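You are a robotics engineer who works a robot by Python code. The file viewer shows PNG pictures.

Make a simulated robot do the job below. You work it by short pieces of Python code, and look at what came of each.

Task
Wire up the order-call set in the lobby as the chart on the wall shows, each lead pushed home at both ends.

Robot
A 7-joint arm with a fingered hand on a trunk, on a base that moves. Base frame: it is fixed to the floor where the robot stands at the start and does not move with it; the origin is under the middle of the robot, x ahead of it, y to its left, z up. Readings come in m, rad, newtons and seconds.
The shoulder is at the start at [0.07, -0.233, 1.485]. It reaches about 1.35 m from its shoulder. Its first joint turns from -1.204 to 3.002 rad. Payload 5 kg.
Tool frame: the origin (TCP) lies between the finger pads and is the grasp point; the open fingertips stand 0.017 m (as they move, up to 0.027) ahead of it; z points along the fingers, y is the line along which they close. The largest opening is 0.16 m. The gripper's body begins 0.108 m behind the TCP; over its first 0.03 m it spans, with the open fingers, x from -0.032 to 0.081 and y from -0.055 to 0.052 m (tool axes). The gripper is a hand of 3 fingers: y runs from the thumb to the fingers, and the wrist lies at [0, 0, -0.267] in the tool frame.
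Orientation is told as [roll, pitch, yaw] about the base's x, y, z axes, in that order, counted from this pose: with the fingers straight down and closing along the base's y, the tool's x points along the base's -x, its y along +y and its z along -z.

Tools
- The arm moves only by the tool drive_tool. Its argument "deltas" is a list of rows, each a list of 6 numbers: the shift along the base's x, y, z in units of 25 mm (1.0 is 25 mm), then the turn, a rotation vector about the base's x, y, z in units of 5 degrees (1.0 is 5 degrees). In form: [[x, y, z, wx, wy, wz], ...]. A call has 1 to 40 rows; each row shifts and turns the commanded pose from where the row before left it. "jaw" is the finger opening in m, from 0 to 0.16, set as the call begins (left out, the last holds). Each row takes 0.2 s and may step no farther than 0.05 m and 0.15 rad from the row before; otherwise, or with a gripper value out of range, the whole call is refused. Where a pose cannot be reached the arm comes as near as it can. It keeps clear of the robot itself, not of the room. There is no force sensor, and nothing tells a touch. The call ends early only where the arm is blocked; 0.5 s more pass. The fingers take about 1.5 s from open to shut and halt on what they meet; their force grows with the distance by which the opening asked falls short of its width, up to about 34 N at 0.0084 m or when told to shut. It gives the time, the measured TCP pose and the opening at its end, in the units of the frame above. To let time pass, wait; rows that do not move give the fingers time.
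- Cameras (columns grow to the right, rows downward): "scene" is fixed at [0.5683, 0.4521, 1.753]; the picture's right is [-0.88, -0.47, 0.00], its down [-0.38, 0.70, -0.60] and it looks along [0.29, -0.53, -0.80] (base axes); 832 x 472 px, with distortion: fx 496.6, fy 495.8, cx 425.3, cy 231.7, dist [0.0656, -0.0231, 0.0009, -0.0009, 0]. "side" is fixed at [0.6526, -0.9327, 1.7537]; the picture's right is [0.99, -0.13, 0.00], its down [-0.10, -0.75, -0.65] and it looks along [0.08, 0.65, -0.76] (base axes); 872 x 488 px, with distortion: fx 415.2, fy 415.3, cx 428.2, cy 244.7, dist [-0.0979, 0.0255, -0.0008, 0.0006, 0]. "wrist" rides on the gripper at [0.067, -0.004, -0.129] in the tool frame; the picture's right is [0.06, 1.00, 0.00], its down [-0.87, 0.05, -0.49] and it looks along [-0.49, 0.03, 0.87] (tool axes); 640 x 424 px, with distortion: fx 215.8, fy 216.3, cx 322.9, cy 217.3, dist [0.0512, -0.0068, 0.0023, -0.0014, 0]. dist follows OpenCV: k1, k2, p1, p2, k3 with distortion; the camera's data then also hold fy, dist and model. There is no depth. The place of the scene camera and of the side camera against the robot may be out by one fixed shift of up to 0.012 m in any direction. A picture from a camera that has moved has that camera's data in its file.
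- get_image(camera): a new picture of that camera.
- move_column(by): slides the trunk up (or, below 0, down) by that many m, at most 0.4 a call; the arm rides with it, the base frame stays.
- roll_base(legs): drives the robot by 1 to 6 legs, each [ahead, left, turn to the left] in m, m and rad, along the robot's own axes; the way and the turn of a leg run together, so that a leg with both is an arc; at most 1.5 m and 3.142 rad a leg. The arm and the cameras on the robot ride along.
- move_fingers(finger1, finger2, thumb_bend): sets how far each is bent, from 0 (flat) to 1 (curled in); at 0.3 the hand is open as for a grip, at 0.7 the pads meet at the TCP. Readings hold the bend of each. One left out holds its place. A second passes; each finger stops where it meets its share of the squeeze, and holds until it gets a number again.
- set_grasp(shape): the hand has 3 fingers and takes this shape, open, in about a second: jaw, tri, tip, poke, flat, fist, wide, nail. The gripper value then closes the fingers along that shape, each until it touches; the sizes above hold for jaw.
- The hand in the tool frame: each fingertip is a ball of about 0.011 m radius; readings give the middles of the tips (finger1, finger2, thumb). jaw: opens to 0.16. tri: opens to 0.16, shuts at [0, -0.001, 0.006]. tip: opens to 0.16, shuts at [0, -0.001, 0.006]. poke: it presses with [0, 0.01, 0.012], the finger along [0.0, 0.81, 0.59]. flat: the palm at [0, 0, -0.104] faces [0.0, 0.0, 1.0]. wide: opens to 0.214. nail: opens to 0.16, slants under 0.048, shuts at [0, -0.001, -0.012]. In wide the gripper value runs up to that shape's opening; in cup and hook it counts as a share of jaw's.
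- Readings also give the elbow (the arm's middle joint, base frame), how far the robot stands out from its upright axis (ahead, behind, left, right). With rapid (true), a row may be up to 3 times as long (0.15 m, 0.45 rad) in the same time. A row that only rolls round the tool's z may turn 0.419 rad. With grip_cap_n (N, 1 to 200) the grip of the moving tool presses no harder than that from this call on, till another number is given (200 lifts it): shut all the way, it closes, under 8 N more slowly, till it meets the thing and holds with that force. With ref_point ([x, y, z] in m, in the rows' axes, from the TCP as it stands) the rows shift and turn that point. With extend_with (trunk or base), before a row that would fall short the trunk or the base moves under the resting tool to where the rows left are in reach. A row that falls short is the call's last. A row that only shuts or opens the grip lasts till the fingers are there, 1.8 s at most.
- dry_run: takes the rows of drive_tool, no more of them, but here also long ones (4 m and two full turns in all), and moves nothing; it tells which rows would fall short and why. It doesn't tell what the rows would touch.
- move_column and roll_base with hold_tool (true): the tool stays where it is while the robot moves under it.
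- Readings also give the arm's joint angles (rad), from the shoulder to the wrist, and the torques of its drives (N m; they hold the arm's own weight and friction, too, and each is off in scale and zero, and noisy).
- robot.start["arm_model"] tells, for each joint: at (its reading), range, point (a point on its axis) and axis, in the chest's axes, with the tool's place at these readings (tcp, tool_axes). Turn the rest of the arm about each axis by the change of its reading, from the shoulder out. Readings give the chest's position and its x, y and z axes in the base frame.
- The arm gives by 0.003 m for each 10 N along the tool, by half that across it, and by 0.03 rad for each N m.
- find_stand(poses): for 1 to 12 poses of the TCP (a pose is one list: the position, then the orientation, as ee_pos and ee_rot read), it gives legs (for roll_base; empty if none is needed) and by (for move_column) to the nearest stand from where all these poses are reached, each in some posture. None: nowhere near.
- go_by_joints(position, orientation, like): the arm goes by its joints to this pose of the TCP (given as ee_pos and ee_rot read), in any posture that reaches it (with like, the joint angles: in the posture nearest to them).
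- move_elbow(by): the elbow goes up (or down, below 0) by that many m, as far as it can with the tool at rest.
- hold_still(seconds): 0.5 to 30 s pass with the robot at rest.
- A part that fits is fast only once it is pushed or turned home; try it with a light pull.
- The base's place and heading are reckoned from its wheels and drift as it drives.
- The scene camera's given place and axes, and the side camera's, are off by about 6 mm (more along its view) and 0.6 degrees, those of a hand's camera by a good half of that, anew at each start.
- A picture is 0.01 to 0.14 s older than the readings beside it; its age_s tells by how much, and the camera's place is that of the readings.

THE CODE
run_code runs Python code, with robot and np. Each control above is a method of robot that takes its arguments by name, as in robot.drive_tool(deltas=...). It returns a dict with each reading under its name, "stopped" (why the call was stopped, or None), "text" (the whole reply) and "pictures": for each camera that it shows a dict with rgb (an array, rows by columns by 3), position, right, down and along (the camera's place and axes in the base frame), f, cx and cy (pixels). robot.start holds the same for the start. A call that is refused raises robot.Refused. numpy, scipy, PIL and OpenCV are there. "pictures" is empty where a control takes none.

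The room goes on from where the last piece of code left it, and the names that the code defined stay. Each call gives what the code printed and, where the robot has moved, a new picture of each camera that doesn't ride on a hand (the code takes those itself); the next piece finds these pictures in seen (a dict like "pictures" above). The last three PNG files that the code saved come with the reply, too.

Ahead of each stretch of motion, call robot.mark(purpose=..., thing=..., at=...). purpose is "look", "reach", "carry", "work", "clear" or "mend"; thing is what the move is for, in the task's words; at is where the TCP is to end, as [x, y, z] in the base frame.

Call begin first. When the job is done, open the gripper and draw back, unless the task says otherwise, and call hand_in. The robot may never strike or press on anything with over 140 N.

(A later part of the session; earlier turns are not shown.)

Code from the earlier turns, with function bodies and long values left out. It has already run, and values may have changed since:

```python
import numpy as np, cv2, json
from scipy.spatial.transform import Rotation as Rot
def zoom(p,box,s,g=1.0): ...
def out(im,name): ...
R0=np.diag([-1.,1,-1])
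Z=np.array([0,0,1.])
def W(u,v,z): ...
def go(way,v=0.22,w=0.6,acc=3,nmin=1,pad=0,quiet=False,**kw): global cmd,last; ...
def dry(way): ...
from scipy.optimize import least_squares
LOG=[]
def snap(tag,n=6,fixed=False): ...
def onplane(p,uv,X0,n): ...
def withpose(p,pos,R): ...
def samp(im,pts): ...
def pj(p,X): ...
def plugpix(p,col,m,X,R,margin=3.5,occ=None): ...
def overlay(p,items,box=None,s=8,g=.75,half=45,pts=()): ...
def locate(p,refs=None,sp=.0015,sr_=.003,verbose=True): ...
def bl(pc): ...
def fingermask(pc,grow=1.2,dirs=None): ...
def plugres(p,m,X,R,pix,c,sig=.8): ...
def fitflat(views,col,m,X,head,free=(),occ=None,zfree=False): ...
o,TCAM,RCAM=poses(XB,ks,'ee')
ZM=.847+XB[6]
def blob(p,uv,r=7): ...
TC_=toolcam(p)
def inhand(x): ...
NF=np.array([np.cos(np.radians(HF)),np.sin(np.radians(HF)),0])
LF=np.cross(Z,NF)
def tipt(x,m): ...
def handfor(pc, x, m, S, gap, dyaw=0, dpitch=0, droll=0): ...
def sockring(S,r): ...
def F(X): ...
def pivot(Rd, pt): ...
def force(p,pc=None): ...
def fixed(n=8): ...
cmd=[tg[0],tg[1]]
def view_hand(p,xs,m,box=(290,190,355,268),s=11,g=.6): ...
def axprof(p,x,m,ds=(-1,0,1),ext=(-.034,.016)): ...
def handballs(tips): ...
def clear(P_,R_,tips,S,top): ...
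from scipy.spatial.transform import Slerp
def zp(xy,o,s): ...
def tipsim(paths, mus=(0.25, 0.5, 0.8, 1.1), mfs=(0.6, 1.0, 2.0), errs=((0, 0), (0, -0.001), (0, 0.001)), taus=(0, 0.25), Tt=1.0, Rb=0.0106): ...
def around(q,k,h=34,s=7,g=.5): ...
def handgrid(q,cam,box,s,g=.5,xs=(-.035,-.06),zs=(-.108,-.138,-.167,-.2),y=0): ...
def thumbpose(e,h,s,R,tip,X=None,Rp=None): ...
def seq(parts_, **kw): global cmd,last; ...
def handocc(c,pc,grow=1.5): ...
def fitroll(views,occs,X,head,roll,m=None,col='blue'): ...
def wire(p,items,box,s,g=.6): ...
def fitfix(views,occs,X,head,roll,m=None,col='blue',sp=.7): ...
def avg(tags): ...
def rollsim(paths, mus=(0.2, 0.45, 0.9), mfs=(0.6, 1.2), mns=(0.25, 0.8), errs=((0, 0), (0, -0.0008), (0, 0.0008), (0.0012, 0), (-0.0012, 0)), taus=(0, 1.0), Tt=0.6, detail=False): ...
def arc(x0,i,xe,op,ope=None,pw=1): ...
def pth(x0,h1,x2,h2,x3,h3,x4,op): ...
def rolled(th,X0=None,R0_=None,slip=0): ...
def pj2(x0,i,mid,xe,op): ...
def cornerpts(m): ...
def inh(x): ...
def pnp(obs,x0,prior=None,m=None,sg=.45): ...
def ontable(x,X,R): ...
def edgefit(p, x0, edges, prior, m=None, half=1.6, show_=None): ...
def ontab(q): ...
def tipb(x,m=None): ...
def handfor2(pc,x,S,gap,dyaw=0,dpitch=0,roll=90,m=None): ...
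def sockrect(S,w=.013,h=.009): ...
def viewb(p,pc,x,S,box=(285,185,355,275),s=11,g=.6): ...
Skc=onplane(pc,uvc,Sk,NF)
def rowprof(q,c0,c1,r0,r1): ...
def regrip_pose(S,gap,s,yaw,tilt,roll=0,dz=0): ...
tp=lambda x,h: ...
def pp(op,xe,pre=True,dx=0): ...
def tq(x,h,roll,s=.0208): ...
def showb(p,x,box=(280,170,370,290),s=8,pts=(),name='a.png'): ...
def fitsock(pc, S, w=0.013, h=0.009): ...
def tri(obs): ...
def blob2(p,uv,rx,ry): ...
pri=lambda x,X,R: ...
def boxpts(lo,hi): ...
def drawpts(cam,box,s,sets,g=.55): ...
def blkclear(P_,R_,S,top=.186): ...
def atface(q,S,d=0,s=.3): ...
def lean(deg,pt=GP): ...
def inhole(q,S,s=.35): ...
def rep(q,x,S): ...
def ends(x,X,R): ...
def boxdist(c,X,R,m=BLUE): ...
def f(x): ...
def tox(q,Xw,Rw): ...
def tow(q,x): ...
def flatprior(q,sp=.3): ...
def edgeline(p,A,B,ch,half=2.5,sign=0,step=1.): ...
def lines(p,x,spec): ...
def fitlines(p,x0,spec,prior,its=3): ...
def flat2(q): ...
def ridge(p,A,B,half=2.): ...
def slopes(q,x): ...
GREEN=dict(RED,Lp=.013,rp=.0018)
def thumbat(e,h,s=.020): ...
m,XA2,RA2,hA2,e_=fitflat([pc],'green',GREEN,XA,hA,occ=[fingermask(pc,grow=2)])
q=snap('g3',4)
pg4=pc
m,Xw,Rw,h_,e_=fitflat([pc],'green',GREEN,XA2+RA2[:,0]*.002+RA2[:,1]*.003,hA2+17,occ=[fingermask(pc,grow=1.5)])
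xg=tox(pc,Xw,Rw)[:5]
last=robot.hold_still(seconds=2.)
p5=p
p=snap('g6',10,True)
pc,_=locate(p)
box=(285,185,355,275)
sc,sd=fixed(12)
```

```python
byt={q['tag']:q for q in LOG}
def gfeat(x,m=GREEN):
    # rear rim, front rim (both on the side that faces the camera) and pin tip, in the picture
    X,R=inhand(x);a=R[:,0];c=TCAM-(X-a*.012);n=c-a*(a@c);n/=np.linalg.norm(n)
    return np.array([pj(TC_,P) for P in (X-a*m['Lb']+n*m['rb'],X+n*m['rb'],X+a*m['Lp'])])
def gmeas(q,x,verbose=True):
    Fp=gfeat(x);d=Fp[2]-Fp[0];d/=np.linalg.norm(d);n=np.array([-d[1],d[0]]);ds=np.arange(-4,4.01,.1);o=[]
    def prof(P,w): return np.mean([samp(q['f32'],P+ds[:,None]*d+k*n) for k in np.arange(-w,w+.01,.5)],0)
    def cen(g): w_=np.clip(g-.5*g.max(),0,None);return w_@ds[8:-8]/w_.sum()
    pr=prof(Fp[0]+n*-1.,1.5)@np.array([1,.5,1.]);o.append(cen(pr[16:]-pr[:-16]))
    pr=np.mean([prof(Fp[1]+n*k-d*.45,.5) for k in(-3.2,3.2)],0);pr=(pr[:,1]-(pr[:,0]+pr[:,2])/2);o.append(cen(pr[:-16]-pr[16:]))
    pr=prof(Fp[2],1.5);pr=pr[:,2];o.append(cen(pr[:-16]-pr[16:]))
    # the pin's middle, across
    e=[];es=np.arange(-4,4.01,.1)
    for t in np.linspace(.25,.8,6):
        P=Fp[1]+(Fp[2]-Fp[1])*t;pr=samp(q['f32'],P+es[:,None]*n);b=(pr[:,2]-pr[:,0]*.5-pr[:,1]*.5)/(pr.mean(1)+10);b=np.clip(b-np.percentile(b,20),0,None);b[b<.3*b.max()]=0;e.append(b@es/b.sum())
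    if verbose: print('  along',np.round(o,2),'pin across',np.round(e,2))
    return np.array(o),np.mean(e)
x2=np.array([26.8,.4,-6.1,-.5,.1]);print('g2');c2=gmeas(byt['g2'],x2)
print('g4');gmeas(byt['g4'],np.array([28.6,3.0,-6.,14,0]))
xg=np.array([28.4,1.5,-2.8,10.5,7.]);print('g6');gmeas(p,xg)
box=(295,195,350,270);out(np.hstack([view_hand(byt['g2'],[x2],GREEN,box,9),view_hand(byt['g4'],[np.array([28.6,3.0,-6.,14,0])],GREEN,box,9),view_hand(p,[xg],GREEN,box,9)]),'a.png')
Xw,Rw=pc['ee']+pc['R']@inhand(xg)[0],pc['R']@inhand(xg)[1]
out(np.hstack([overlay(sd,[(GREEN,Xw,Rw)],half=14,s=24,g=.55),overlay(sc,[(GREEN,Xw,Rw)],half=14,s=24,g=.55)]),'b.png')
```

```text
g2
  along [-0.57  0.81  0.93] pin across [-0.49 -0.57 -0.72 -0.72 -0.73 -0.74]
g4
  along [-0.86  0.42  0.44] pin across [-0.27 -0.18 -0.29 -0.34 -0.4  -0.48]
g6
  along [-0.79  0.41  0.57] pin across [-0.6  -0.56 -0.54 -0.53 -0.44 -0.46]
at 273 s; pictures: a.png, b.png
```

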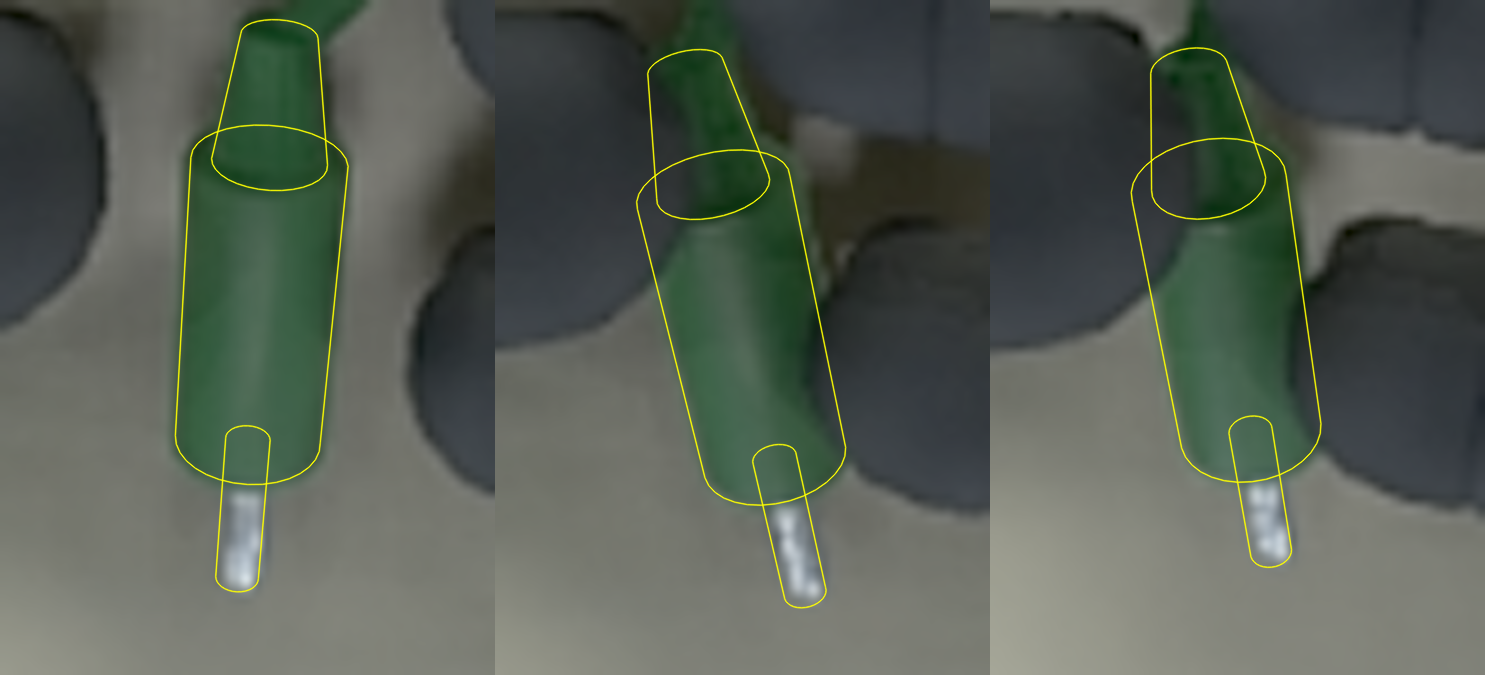

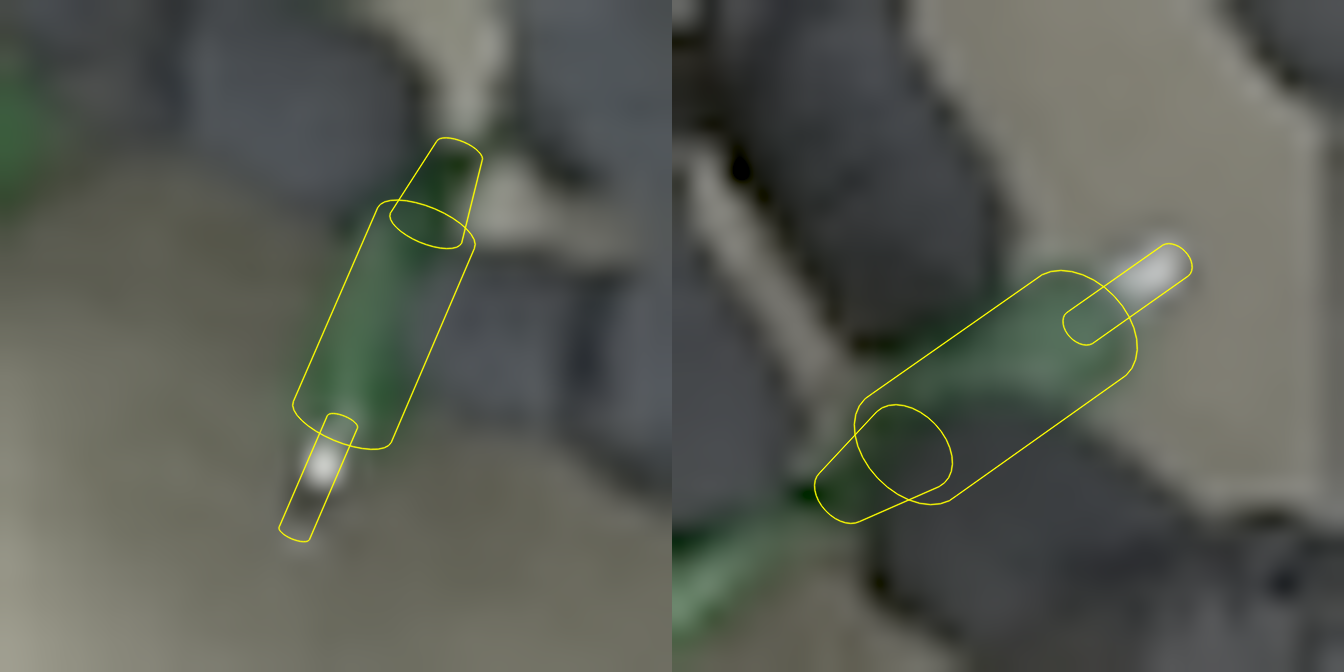

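```python
occ=fingermask(pc,grow=1.5)
def gfit(q,pcq,x0,zr=None,sz=.3,verbose=True,sil=True):
    # silhouette of the body, rims, pin; depth held by the rear end's height zr in the hand
    pt=withpose(q,TCAM,RCAM);oc=fingermask(pcq,grow=1.8);x=np.array(x0,float)
    if zr is None: zr=x[2]-24.8*np.sin(np.radians(x[4]))
    for it in range(3):
        Dp=plugpix(pt,'green',GREEN,*inhand(x),occ=oc);Fp=gfeat(x);d=Fp[2]-Fp[0];d/=np.linalg.norm(d);n=np.array([-d[1],d[0]])
        al,ac=gmeas(q,x,False);ta=Fp@d+al-c2[0];tc=(Fp[1]*.47+Fp[2]*.53)@n+ac-c2[1]*.6
        def f(x):
            Fp=gfeat(x)
            return np.r_[plugres(pt,GREEN,*inhand(x),*Dp)/.35,(Fp@d-ta)/.2,((Fp[1]*.47+Fp[2]*.53)@n-tc)/.15,(x[2]-24.8*np.sin(np.radians(x[4]))-zr)/sz]
        r=least_squares(f,x,loss='soft_l1');x=r.x
    if verbose: print(x.round(1),'sg',np.sqrt(np.diag(np.linalg.inv(r.jac.T@r.jac))).round(1),r.fun[-5:].round(1),'tip',(tipt(x,GREEN)*1000).round(1))
    return x
pg2,_=locate(byt['g2'],verbose=False)
gfit(byt['g2'],pg2,x2,sz=.1);x4=gfit(byt['g4'],pg4,[28.6,3.0,-6.,14,0],sz=.1);xg=gfit(p,pc,xg,zr=-5.8,sz=.1)
out(view_hand(p,[xg],GREEN,(295,195,350,270),12),'a.png')
OFF=pc['ee']-cmd[0]
for dy,dp,dr in((0,0,0),(2,1.5,0),(2,1.5,15),(2,1.5,25)):
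    P_,R_=handfor(pc,xg,GREEN,Skc,-.014,dy,dp,dr);print(dy,dp,dr,Rot.from_matrix(R_@R0.T).as_euler('ZXY',degrees=True).round(1),clear(P_+OFF,R_,pc['tips'],Skc,.078))
```

```text
[26.8  0.4 -6.  -0.2  0.2] sg [0.1 0.1 0.2 0.2 0.4] [ 0.2 -0.1 -0.4  1.   0.3] tip [-40.8   0.4  -6. ]
[28.2  3.3 -5.8 14.1  0.4] sg [0.1 0.1 0.2 0.4 0.4] [ 0.1 -0.  -0.3 -4.5  0.1] tip [-41.8   6.7  -5.7]
[28.1  2.1 -2.6 11.5  7.4] sg [0.1 0.1 0.2 0.5 0.4] [-0.3  0.5 -1.  -6.3  0.2] tip [-41.7   4.8  -0.8]
0 0 0 [-28.8   1.5  -7.3] {'thumb0': np.float64(20.6), 'table': np.float64(28.2), 'thumb1': np.float64(25.0), 'thumb2': np.float64(30.2), 'f20': np.float64(-4.0), 'f21': np.float64(-7.3)}
2 1.5 0 [-26.7   1.8  -8.7] {'thumb0': np.float64(20.4), 'table': np.float64(26.7), 'thumb1': np.float64(24.0), 'thumb2': np.float64(29.3), 'f20': np.float64(-2.2), 'f21': np.float64(-4.2)}
2 1.5 15 [-26.8  16.5  -5.7] {'thumb0': np.float64(20.2), 'table': np.float64(25.7), 'thumb1': np.float64(23.7), 'thumb2': np.float64(28.5), 'f20': np.float64(-2.2), 'f21': np.float64(-3.4)}
2 1.5 25 [-27.3  26.3  -3.6] {'thumb0': np.float64(20.2), 'table': np.float64(19.1), 'thumb1': np.float64(23.5), 'thumb2': np.float64(28.1), 'f20': np.float64(-2.2), 'f21': np.float64(-3.1)}
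at 273 s; pictures: a.png
```

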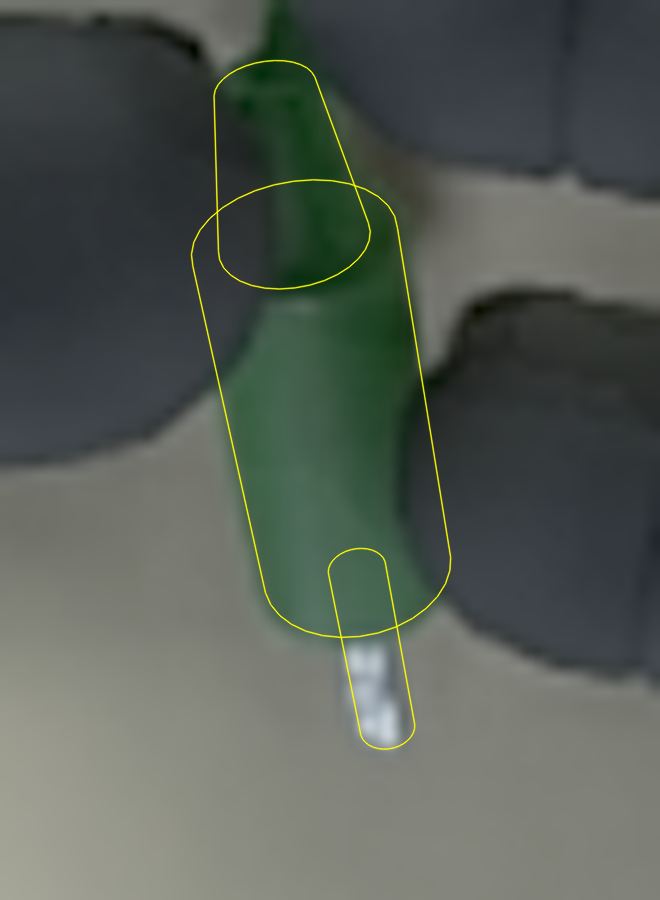

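```python
xg=np.array([28.2,1.65,-2.6,9.8,7.3])
P_,R_=handfor(pc,xg,GREEN,Skc,.012,1,.5,0)
sl=Slerp([0,1],Rot.from_matrix([cmd[1],R_]))
way=[(W(.60,-.09,.905),sl(.05).as_matrix()),(W(.675,.0,.92),sl(.45).as_matrix()),(W(.78,.115,.905),sl(.9).as_matrix()),(P_-NF*.025+Z*.002,R_),(P_,R_)]
print(dry(way).split('\n')[0])
go(way,v=.15,w=.55,acc=4)
p=snap('g7',10,True);pc,_=locate(p)
def viewg(p,pc,x,S,box=(295,200,355,285),s=11,g=.6,r=.0023):
    X,R=inhand(x);Xw=pc['ee']+pc['R']@X;Rw=pc['R']@R;a=Rw[:,0]
    print('tip - socket (n,l,z) mm',(F(Xw+a*GREEN['Lp']-S)*1000).round(2),'yaw',round(np.degrees(np.arctan2(a@LF,a@NF)),1),'up',round(np.degrees(np.arcsin(a[2])),1))
    out(np.hstack([overlay(pc,[(GREEN,Xw,Rw)],box=box,s=s,g=g,pts=sockring(S,r)),zoom(p,box,s,g)]),'a.png')
viewg(p,pc,xg,Skc);out(zoom(p,(0,0,640,424),2,.7),'b.png')
```

```text
every row is in reach
t 277.9 stop None pos [ 0.8586 -0.1267  0.8789] uvz [0.8565 0.1403 0.8789] rot [  1.66  -7.45 -26.53] 
  err mm(uvz) [-0.5  5.1  0.6] deg [ 0.35  0.09 -0.25] gap 0.0 bend [0.76, 0.73, 0.6] 
  tips [[0.0148, 0.0053, -0.0113], [-0.0149, 0.0136, -0.0108], [0.0001, -0.0148, -0.0124]] 
  q [1.501, 0.944, -2.014, 1.787, -1.023, -0.267, 1.264] tau [43.46, 1.33, 13.33, 0.59, 0.28, -0.45, -0.25]
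g7 163 corr [-0.5 -1.2 -0.7 -2.8 -1.4  0.6] sg [0.1 0.2 0.2 1.3 1.4 0.9] rms 0.26 true-cmd [ 0.6  3.8 -0.1]
tip - socket (n,l,z) mm [-12.22   0.53  -0.66] yaw 0.9 up 0.4
at 278 s; pictures: scene, side, a.png, b.png
```

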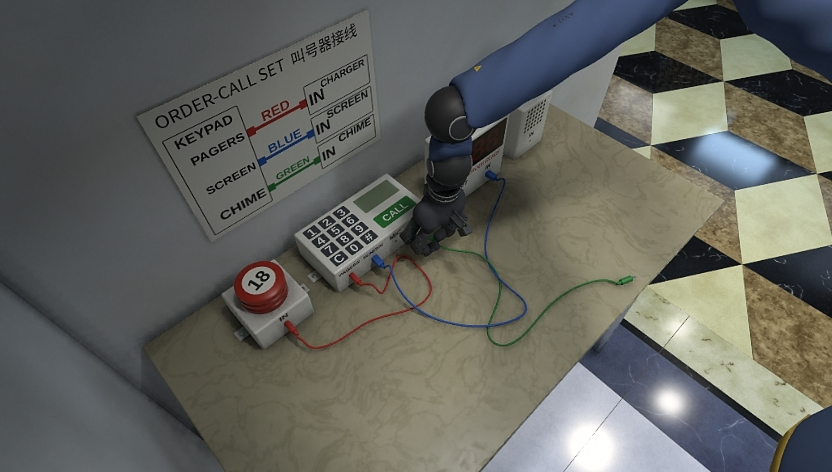

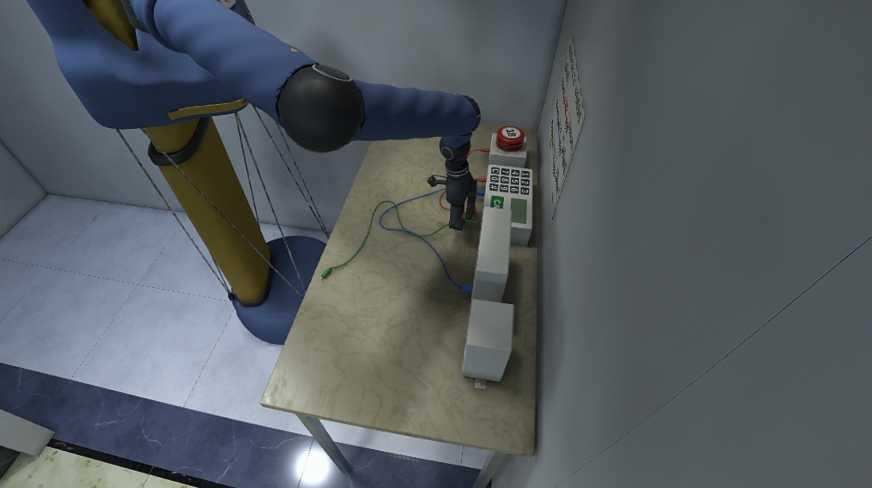

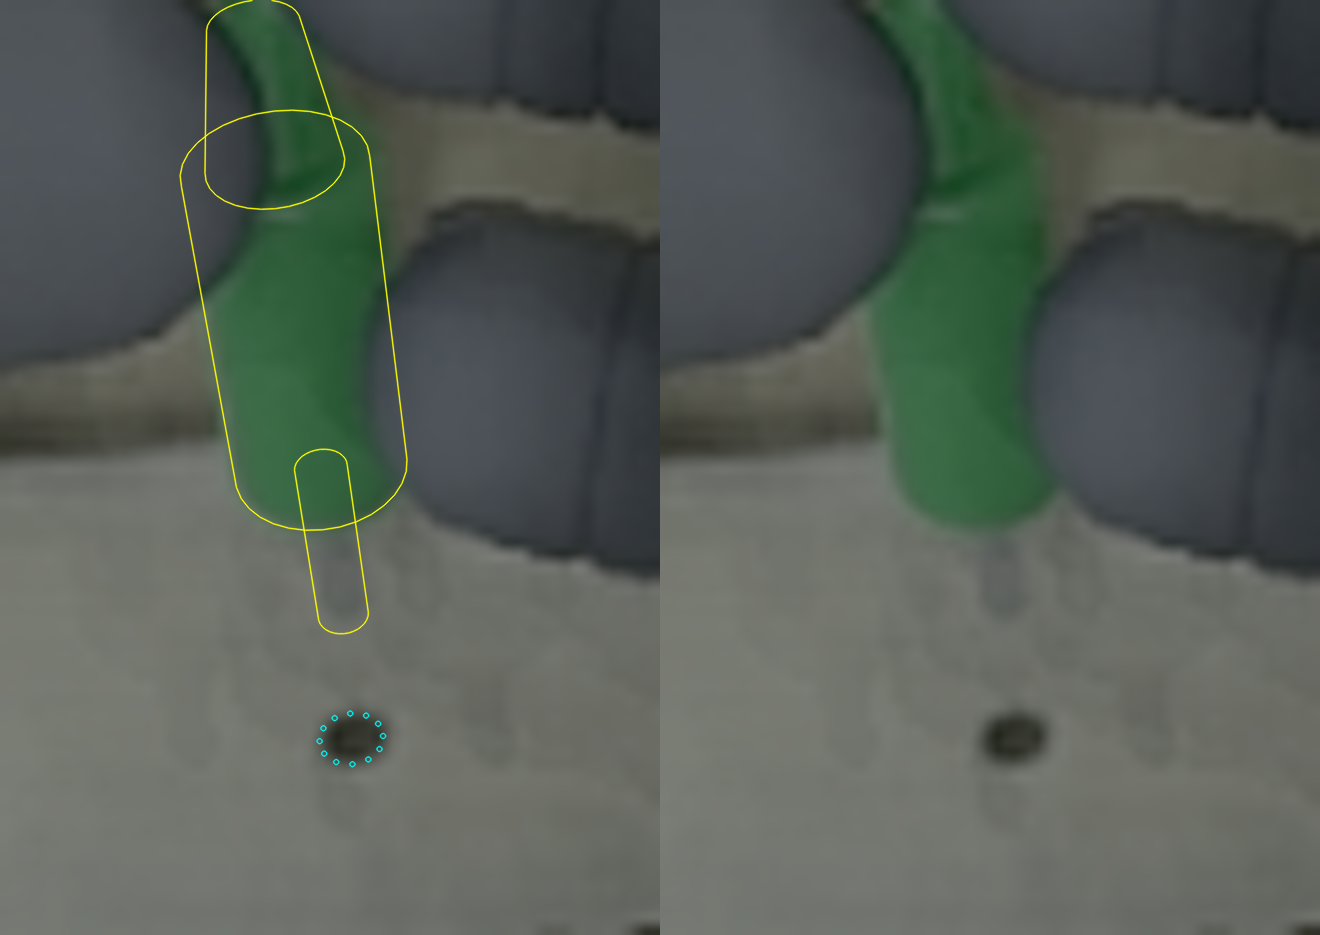

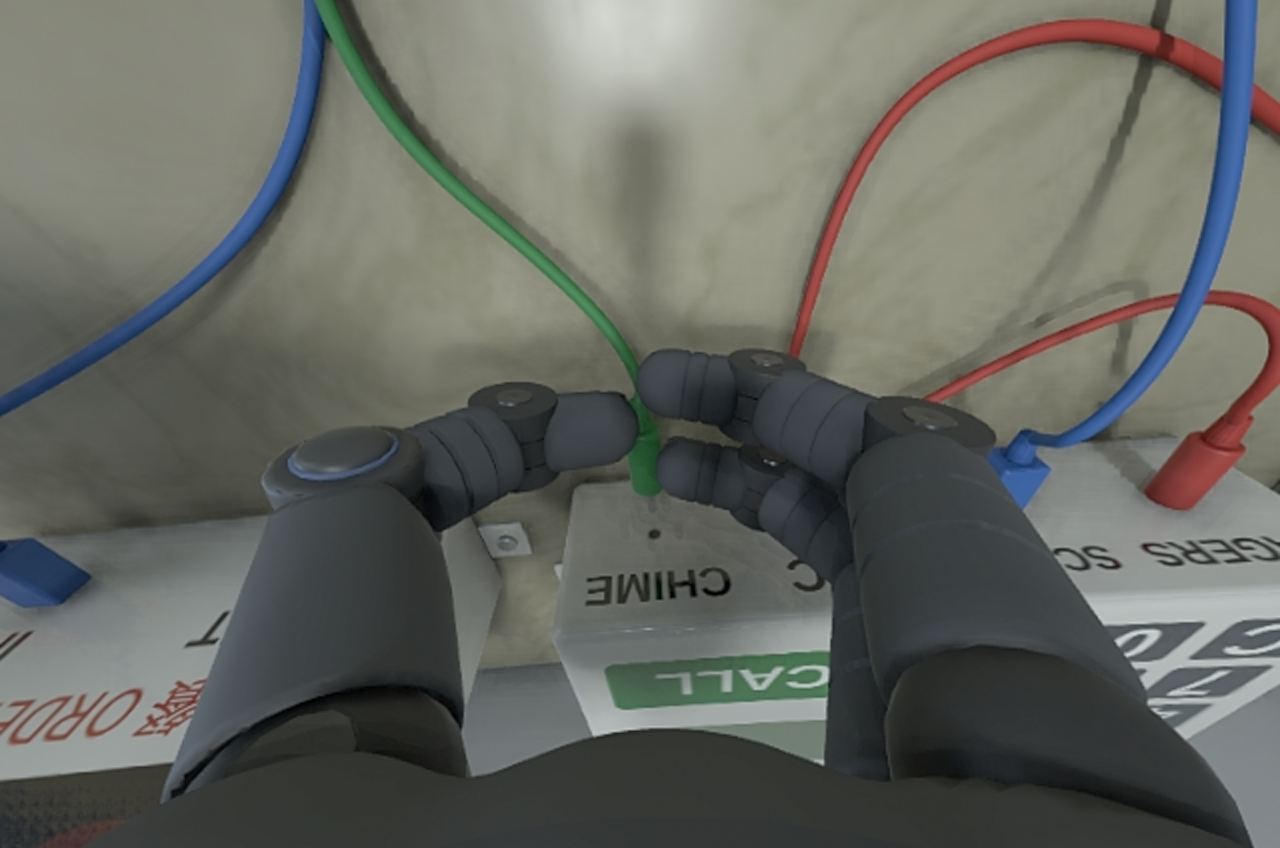

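```python
uv,a_=blob(pc,pj(pc,Skc),r=7);Sg=onplane(pc,uv,Skc,NF);print((1000*F(Sg-Skc)).round(2),a_)
gmeas(p,xg)
xg7=gfit(p,pc,xg,zr=-5.8,sz=.1)
box=(305,195,345,265);im=p['f32'][box[1]:box[3],box[0]:box[2]];b=(im[...,2]-im[...,1]);b=np.clip((b+12)*16,0,255)
b=cv2.resize(np.dstack([b]*3),None,fx=12,fy=12,interpolation=cv2.INTER_CUBIC)
l=np.clip((im.mean(2)-35)*6,0,255);l=cv2.resize(np.dstack([l]*3),None,fx=12,fy=12,interpolation=cv2.INTER_CUBIC)
out(np.hstack([view_hand(p,[xg7],GREEN,box,12),np.clip(b,0,255).astype(np.uint8),np.clip(l,0,255).astype(np.uint8)]),'a.png')
```

```text
[-0.    0.11  0.14] 22.952139327605067
  along [-1.88 -0.1  -0.08] pin across [-0.2  -0.11 -0.14 -0.11 -0.09 -0.18]
[27.3  1.7 -2.1  9.8  8.7] sg [0.3 0.2 0.5 0.6 1.3] [ 2.  -2.3  4.4 -3.7  0.1] tip [-40.9   4.1   0. ]
at 278 s; pictures: a.png
```

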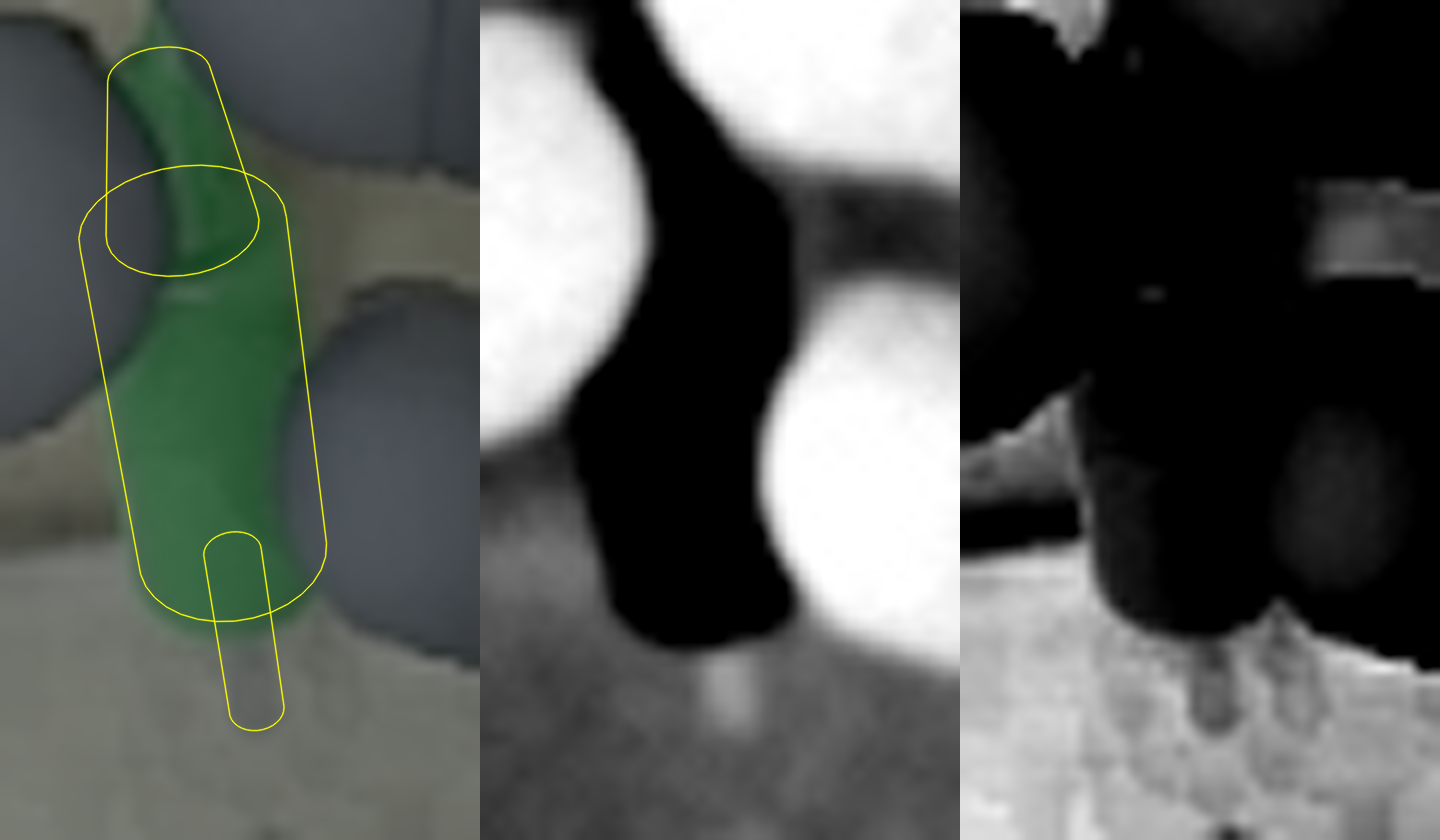

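```python
xg=np.array([27.75,1.6,-1.9,9.6,7.6]);Skc2=Sg.copy()
P_,R_=handfor(pc,xg,GREEN,Sg,.002,.7,.3,0)
robot.mark(purpose='work',thing='green lead, first plug, into keypad CHIME',at=[float(a) for a in P_+NF*.01])
go([(P_,R_)],v=.02,w=.1,acc=2)
p=snap('g8',10);pc,_=locate(p);tau0=np.array(last['joint torques'])
viewg(p,pc,xg,Sg,box=(305,230,345,275),s=17,g=.6)
def pinview(p,box=(312,240,340,268),s=24):
    im=p['f32'][box[1]:box[3],box[0]:box[2]];l=np.clip((im-im.min())/(np.percentile(im,99)-im.min())*255,0,255)
    return np.clip(cv2.resize(l,None,fx=s,fy=s,interpolation=cv2.INTER_CUBIC),0,255).astype(np.uint8)
out(pinview(p),'b.png');print(p['f32'][250:264,319:334].mean(2).round(0).astype(int))
```

```text
t 279.2 stop None pos [ 0.8696 -0.1312  0.8803] uvz [0.8683 0.1394 0.8803] rot [  1.66  -7.45 -26.53] 
  err mm(uvz) [0.7 4.5 0.5] deg [ 0.64  0.17 -0.26] gap 0.0 bend [0.76, 0.73, 0.6] 
  tips [[0.0148, 0.0053, -0.0113], [-0.0149, 0.0136, -0.0108], [0.0001, -0.0148, -0.0124]] 
  q [1.501, 0.939, -2.009, 1.766, -1.025, -0.255, 1.25] tau [43.71, 2.09, 13.26, 0.48, 0.35, -0.32, -0.29]
g8 149 corr [-1.7 -0.4 -0.2 -2.  -0.7  0.6] sg [0.1 0.2 0.2 1.5 1.6 1. ] rms 0.24 true-cmd [0.4 3.7 0.3]
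tip - socket (n,l,z) mm [-2.13 -0.18  0.22] yaw 0.7 up 0.1
[[60 60 61 56 51 42 36 34 42 51 50 46 43 45 46]
 [57 58 60 60 51 42 39 40 40 50 47 41 39 41 42]
 [54 56 58 60 54 41 37 39 40 50 48 46 39 40 40]
 [52 52 55 59 57 42 37 36 38 44 45 45 45 40 41]
 [48 48 51 57 54 43 38 35 36 32 35 44 43 37 39]
 [50 51 52 54 40 31 36 36 31 15 28 38 41 40 40]
 [49 49 50 47 35 14 26 26 20 11 28 36 39 39 40]
 [49 50 50 50 37 16 12  8  6 15 30 39 39 39 41]
 [50 50 49 51 45 36 31 28 30 35 38 41 41 40 41]
 [51 50 49 50 48 45 42 39 39 44 41 39 40 41 42]
 [50 50 48 48 47 44 43 42 42 43 43 41 41 41 40]
 [55 52 50 47 46 43 42 42 42 44 45 45 43 42 43]
 [53 53 51 52 52 50 45 43 44 46 44 44 47 46 43]
 [52 53 52 54 54 54 51 45 45 47 45 44 45 45 44]]
at 279 s; pictures: scene, side, a.png, b.png
```

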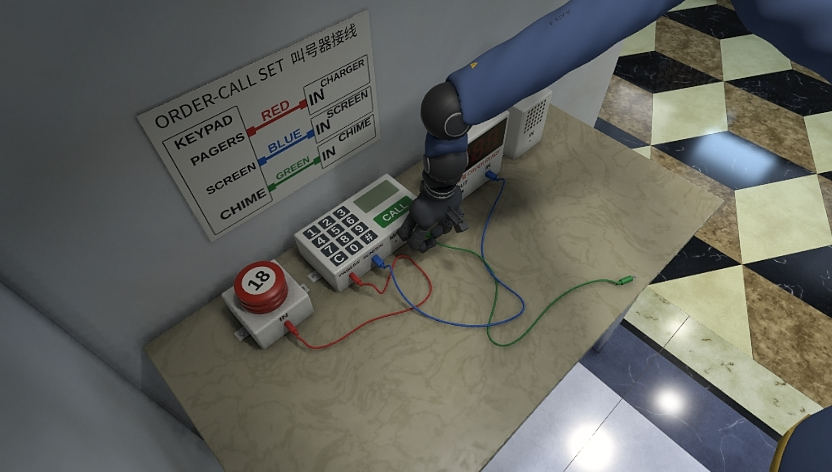

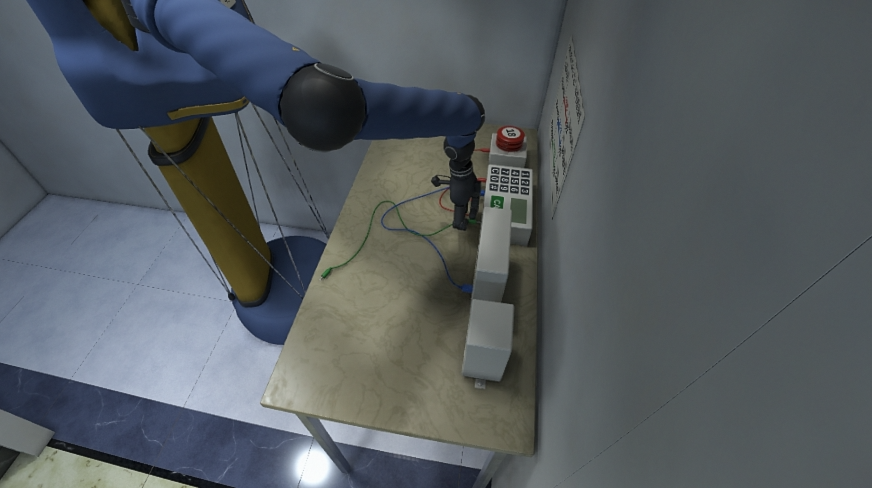

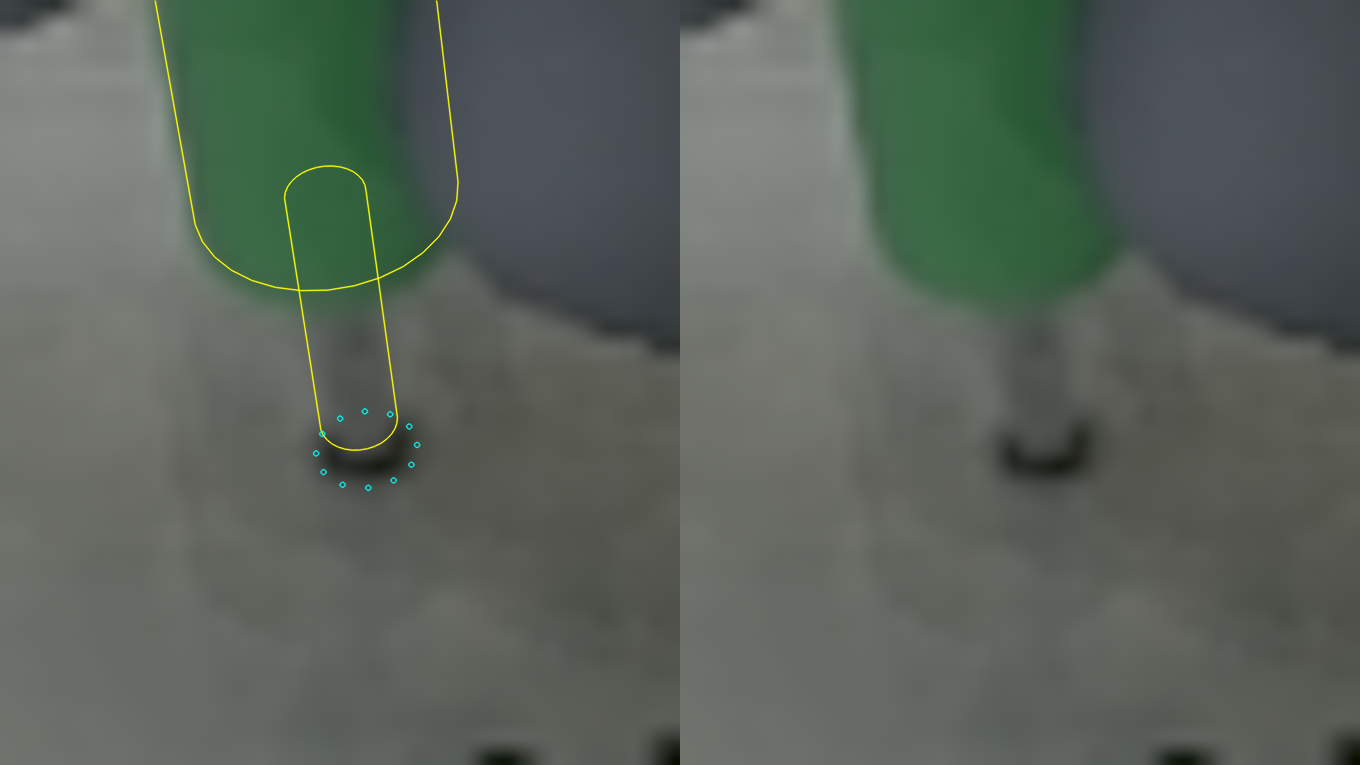

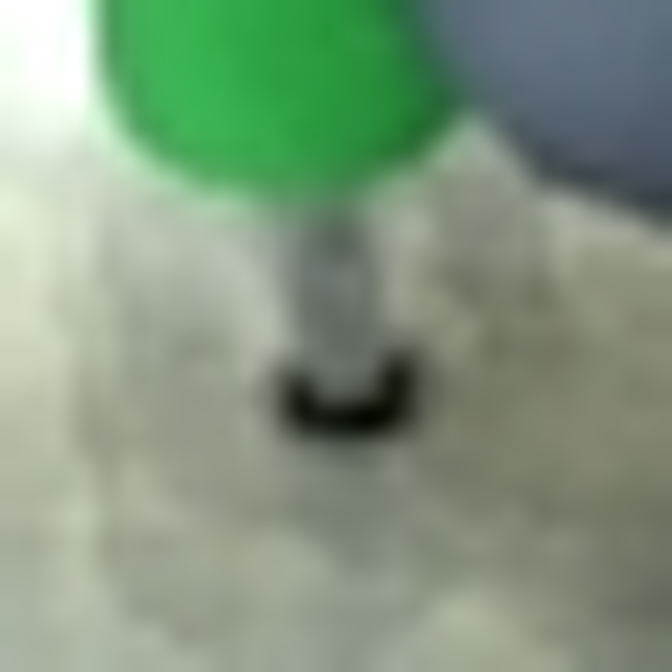

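```python
go([(cmd[0]+NF*.0048-Z*.0003,cmd[1])],v=.007,acc=1)
p=snap('g9',10);pc,_=locate(p);print((np.array(last['joint torques'])-tau0).round(2))
viewg(p,pc,xg,Sg,box=(300,200,350,275),s=12,g=.6)
out(pinview(p),'b.png')
```

```text
t 280.2 stop None pos [ 0.8722 -0.1323  0.8795] uvz [0.8711 0.1391 0.8795] rot [  1.66  -7.45 -26.53] 
  err mm(uvz) [-1.3  4.2 -0. ] deg [ 0.64  0.17 -0.26] gap 0.0 bend [0.76, 0.73, 0.6] 
  tips [[0.0148, 0.0053, -0.0113], [-0.0146, 0.0133, -0.0101], [0.0001, -0.0148, -0.0124]] 
  q [1.51, 0.93, -2.025, 1.752, -1.012, -0.246, 1.244] tau [45.71, 2.39, 13.54, -0.19, 0.41, -0.78, -0.24]
g9 129 corr [-0.3 -0.8  0.1 -0.9 -0.9  1.7] sg [0.1 0.2 0.2 1.8 1.7 1.1] rms 0.23 true-cmd [-0.2  3.6  0.1]
[ 2.    0.3   0.28 -0.67  0.06 -0.46  0.05]
tip - socket (n,l,z) mm [ 2.13 -0.4  -0.28] yaw 0.8 up 0.1
at 280 s; pictures: scene, side, a.png, b.png
```

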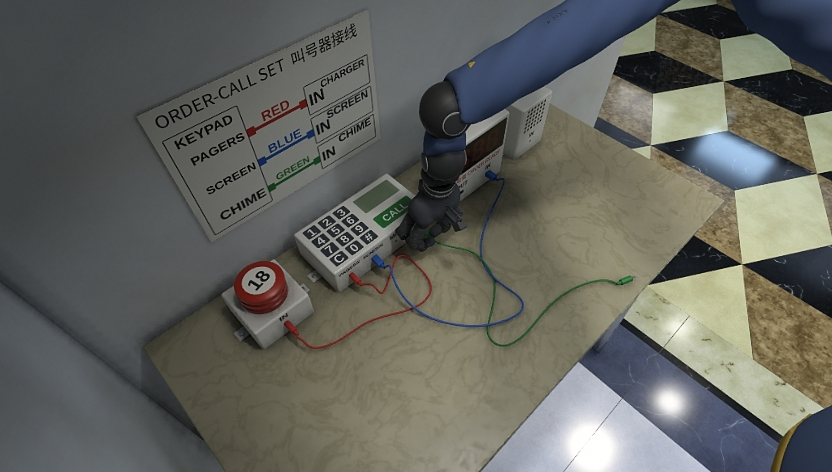

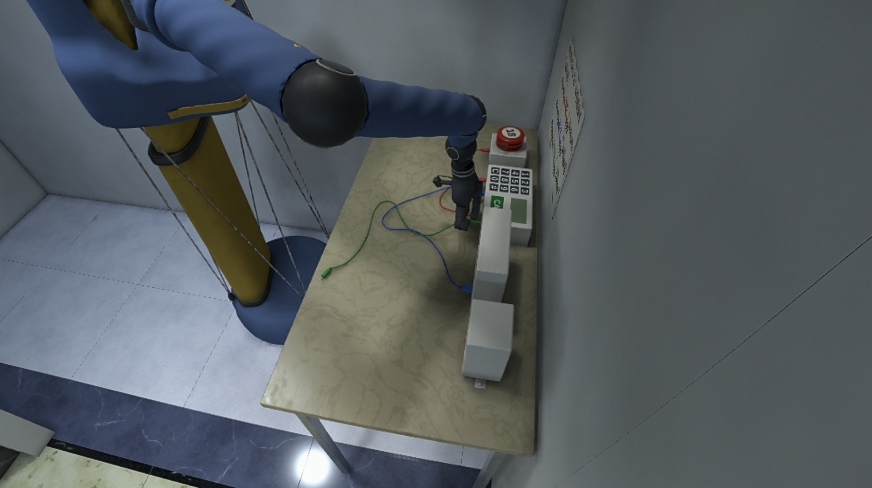

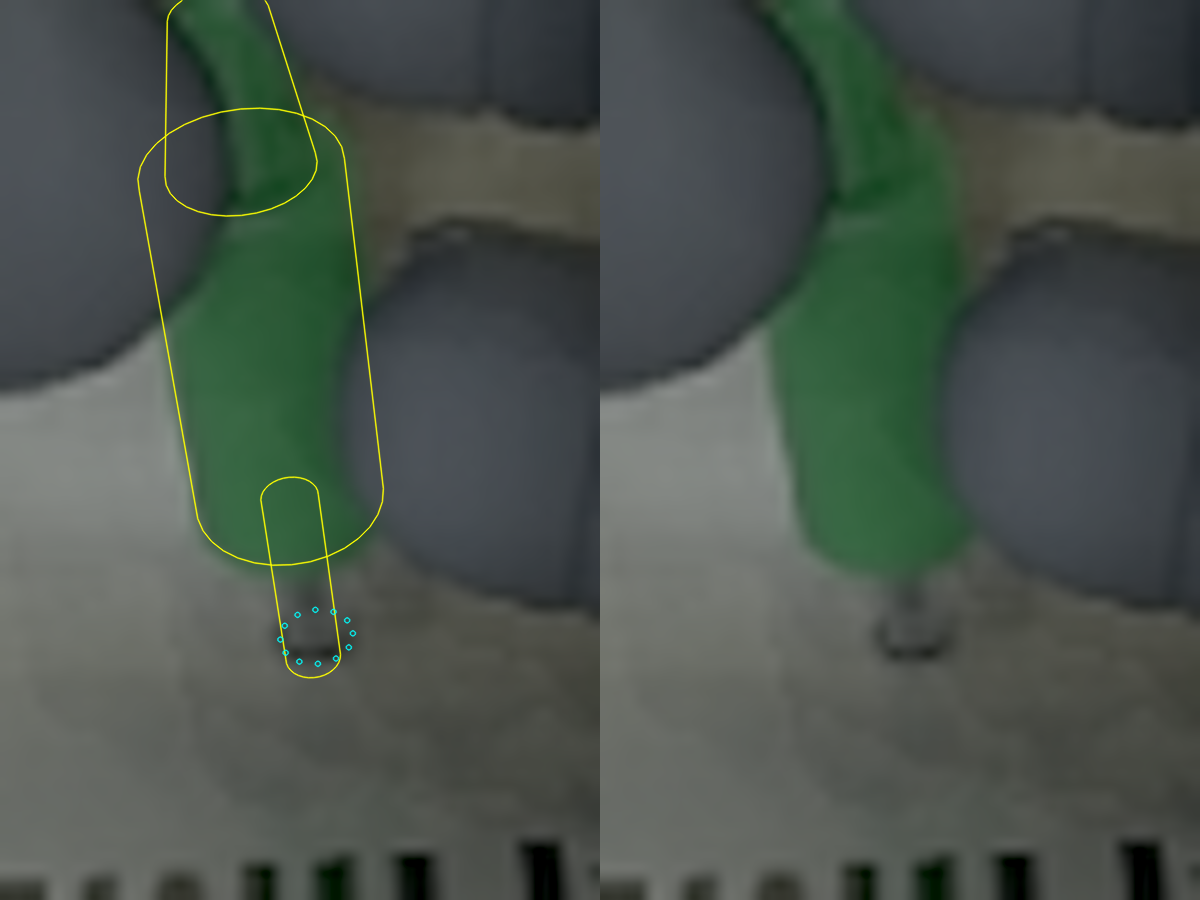

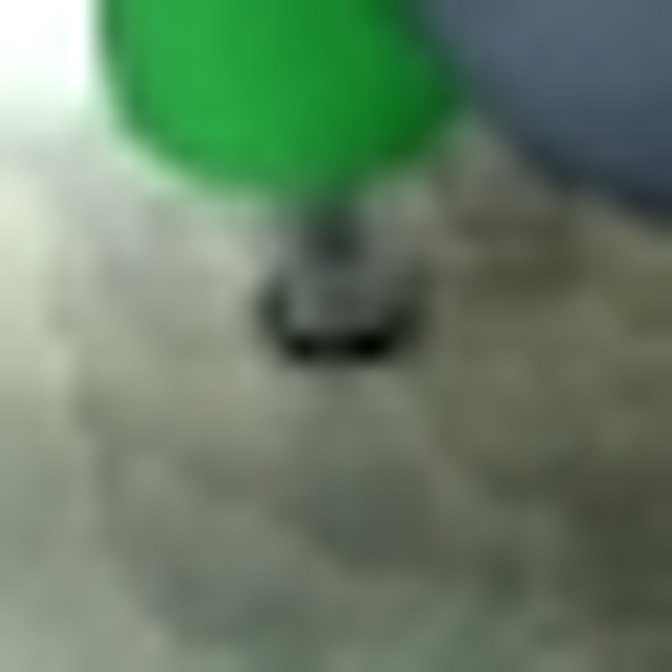

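```python
go([(cmd[0]+NF*.0075,cmd[1])],v=.01,acc=1)
p=snap('g10',10);pc,_=locate(p);print((np.array(last['joint torques'])-tau0).round(2),clear(pc['ee'],pc['R'],pc['tips'],Sg,.078))
viewg(p,pc,xg,Sg,box=(300,200,350,275),s=12,g=.6)
out(zoom(p,(240,150,520,350),4,.6),'b.png')
```

```text
t 281.2 stop None pos [ 0.8772 -0.1352  0.8786] uvz [0.8768 0.1379 0.8786] rot [  1.66  -7.45 -26.53] 
  err mm(uvz) [-3.1  3.  -0.9] deg [ 0.64  0.17 -0.26] gap 0.0 bend [0.76, 0.73, 0.6] 
  tips [[0.0148, 0.0053, -0.0113], [-0.0156, 0.0131, -0.0107], [0.0001, -0.0148, -0.0124]] 
  q [1.508, 0.927, -2.021, 1.738, -1.012, -0.237, 1.236] tau [48.26, 2.84, 14.92, -3.74, 0.97, -2.12, -0.21]
g10 145 corr [ 0.   0.4  0.8 -1.3 -0.4  2.4] sg [0.1 0.2 0.2 1.6 1.6 1.1] rms 0.25 true-cmd [-2.   4.1 -0.1]
[ 4.55  0.75  1.66 -4.22  0.62 -1.8   0.08] {'thumb0': np.float64(25.5), 'table': np.float64(28.8), 'thumb1': np.float64(29.1), 'thumb2': np.float64(33.8), 'f20': np.float64(3.9), 'f21': np.float64(1.5)}
tip - socket (n,l,z) mm [ 7.73 -0.45 -0.53] yaw 0.8 up 0.1
at 281 s; pictures: scene, side, a.png, b.png
```

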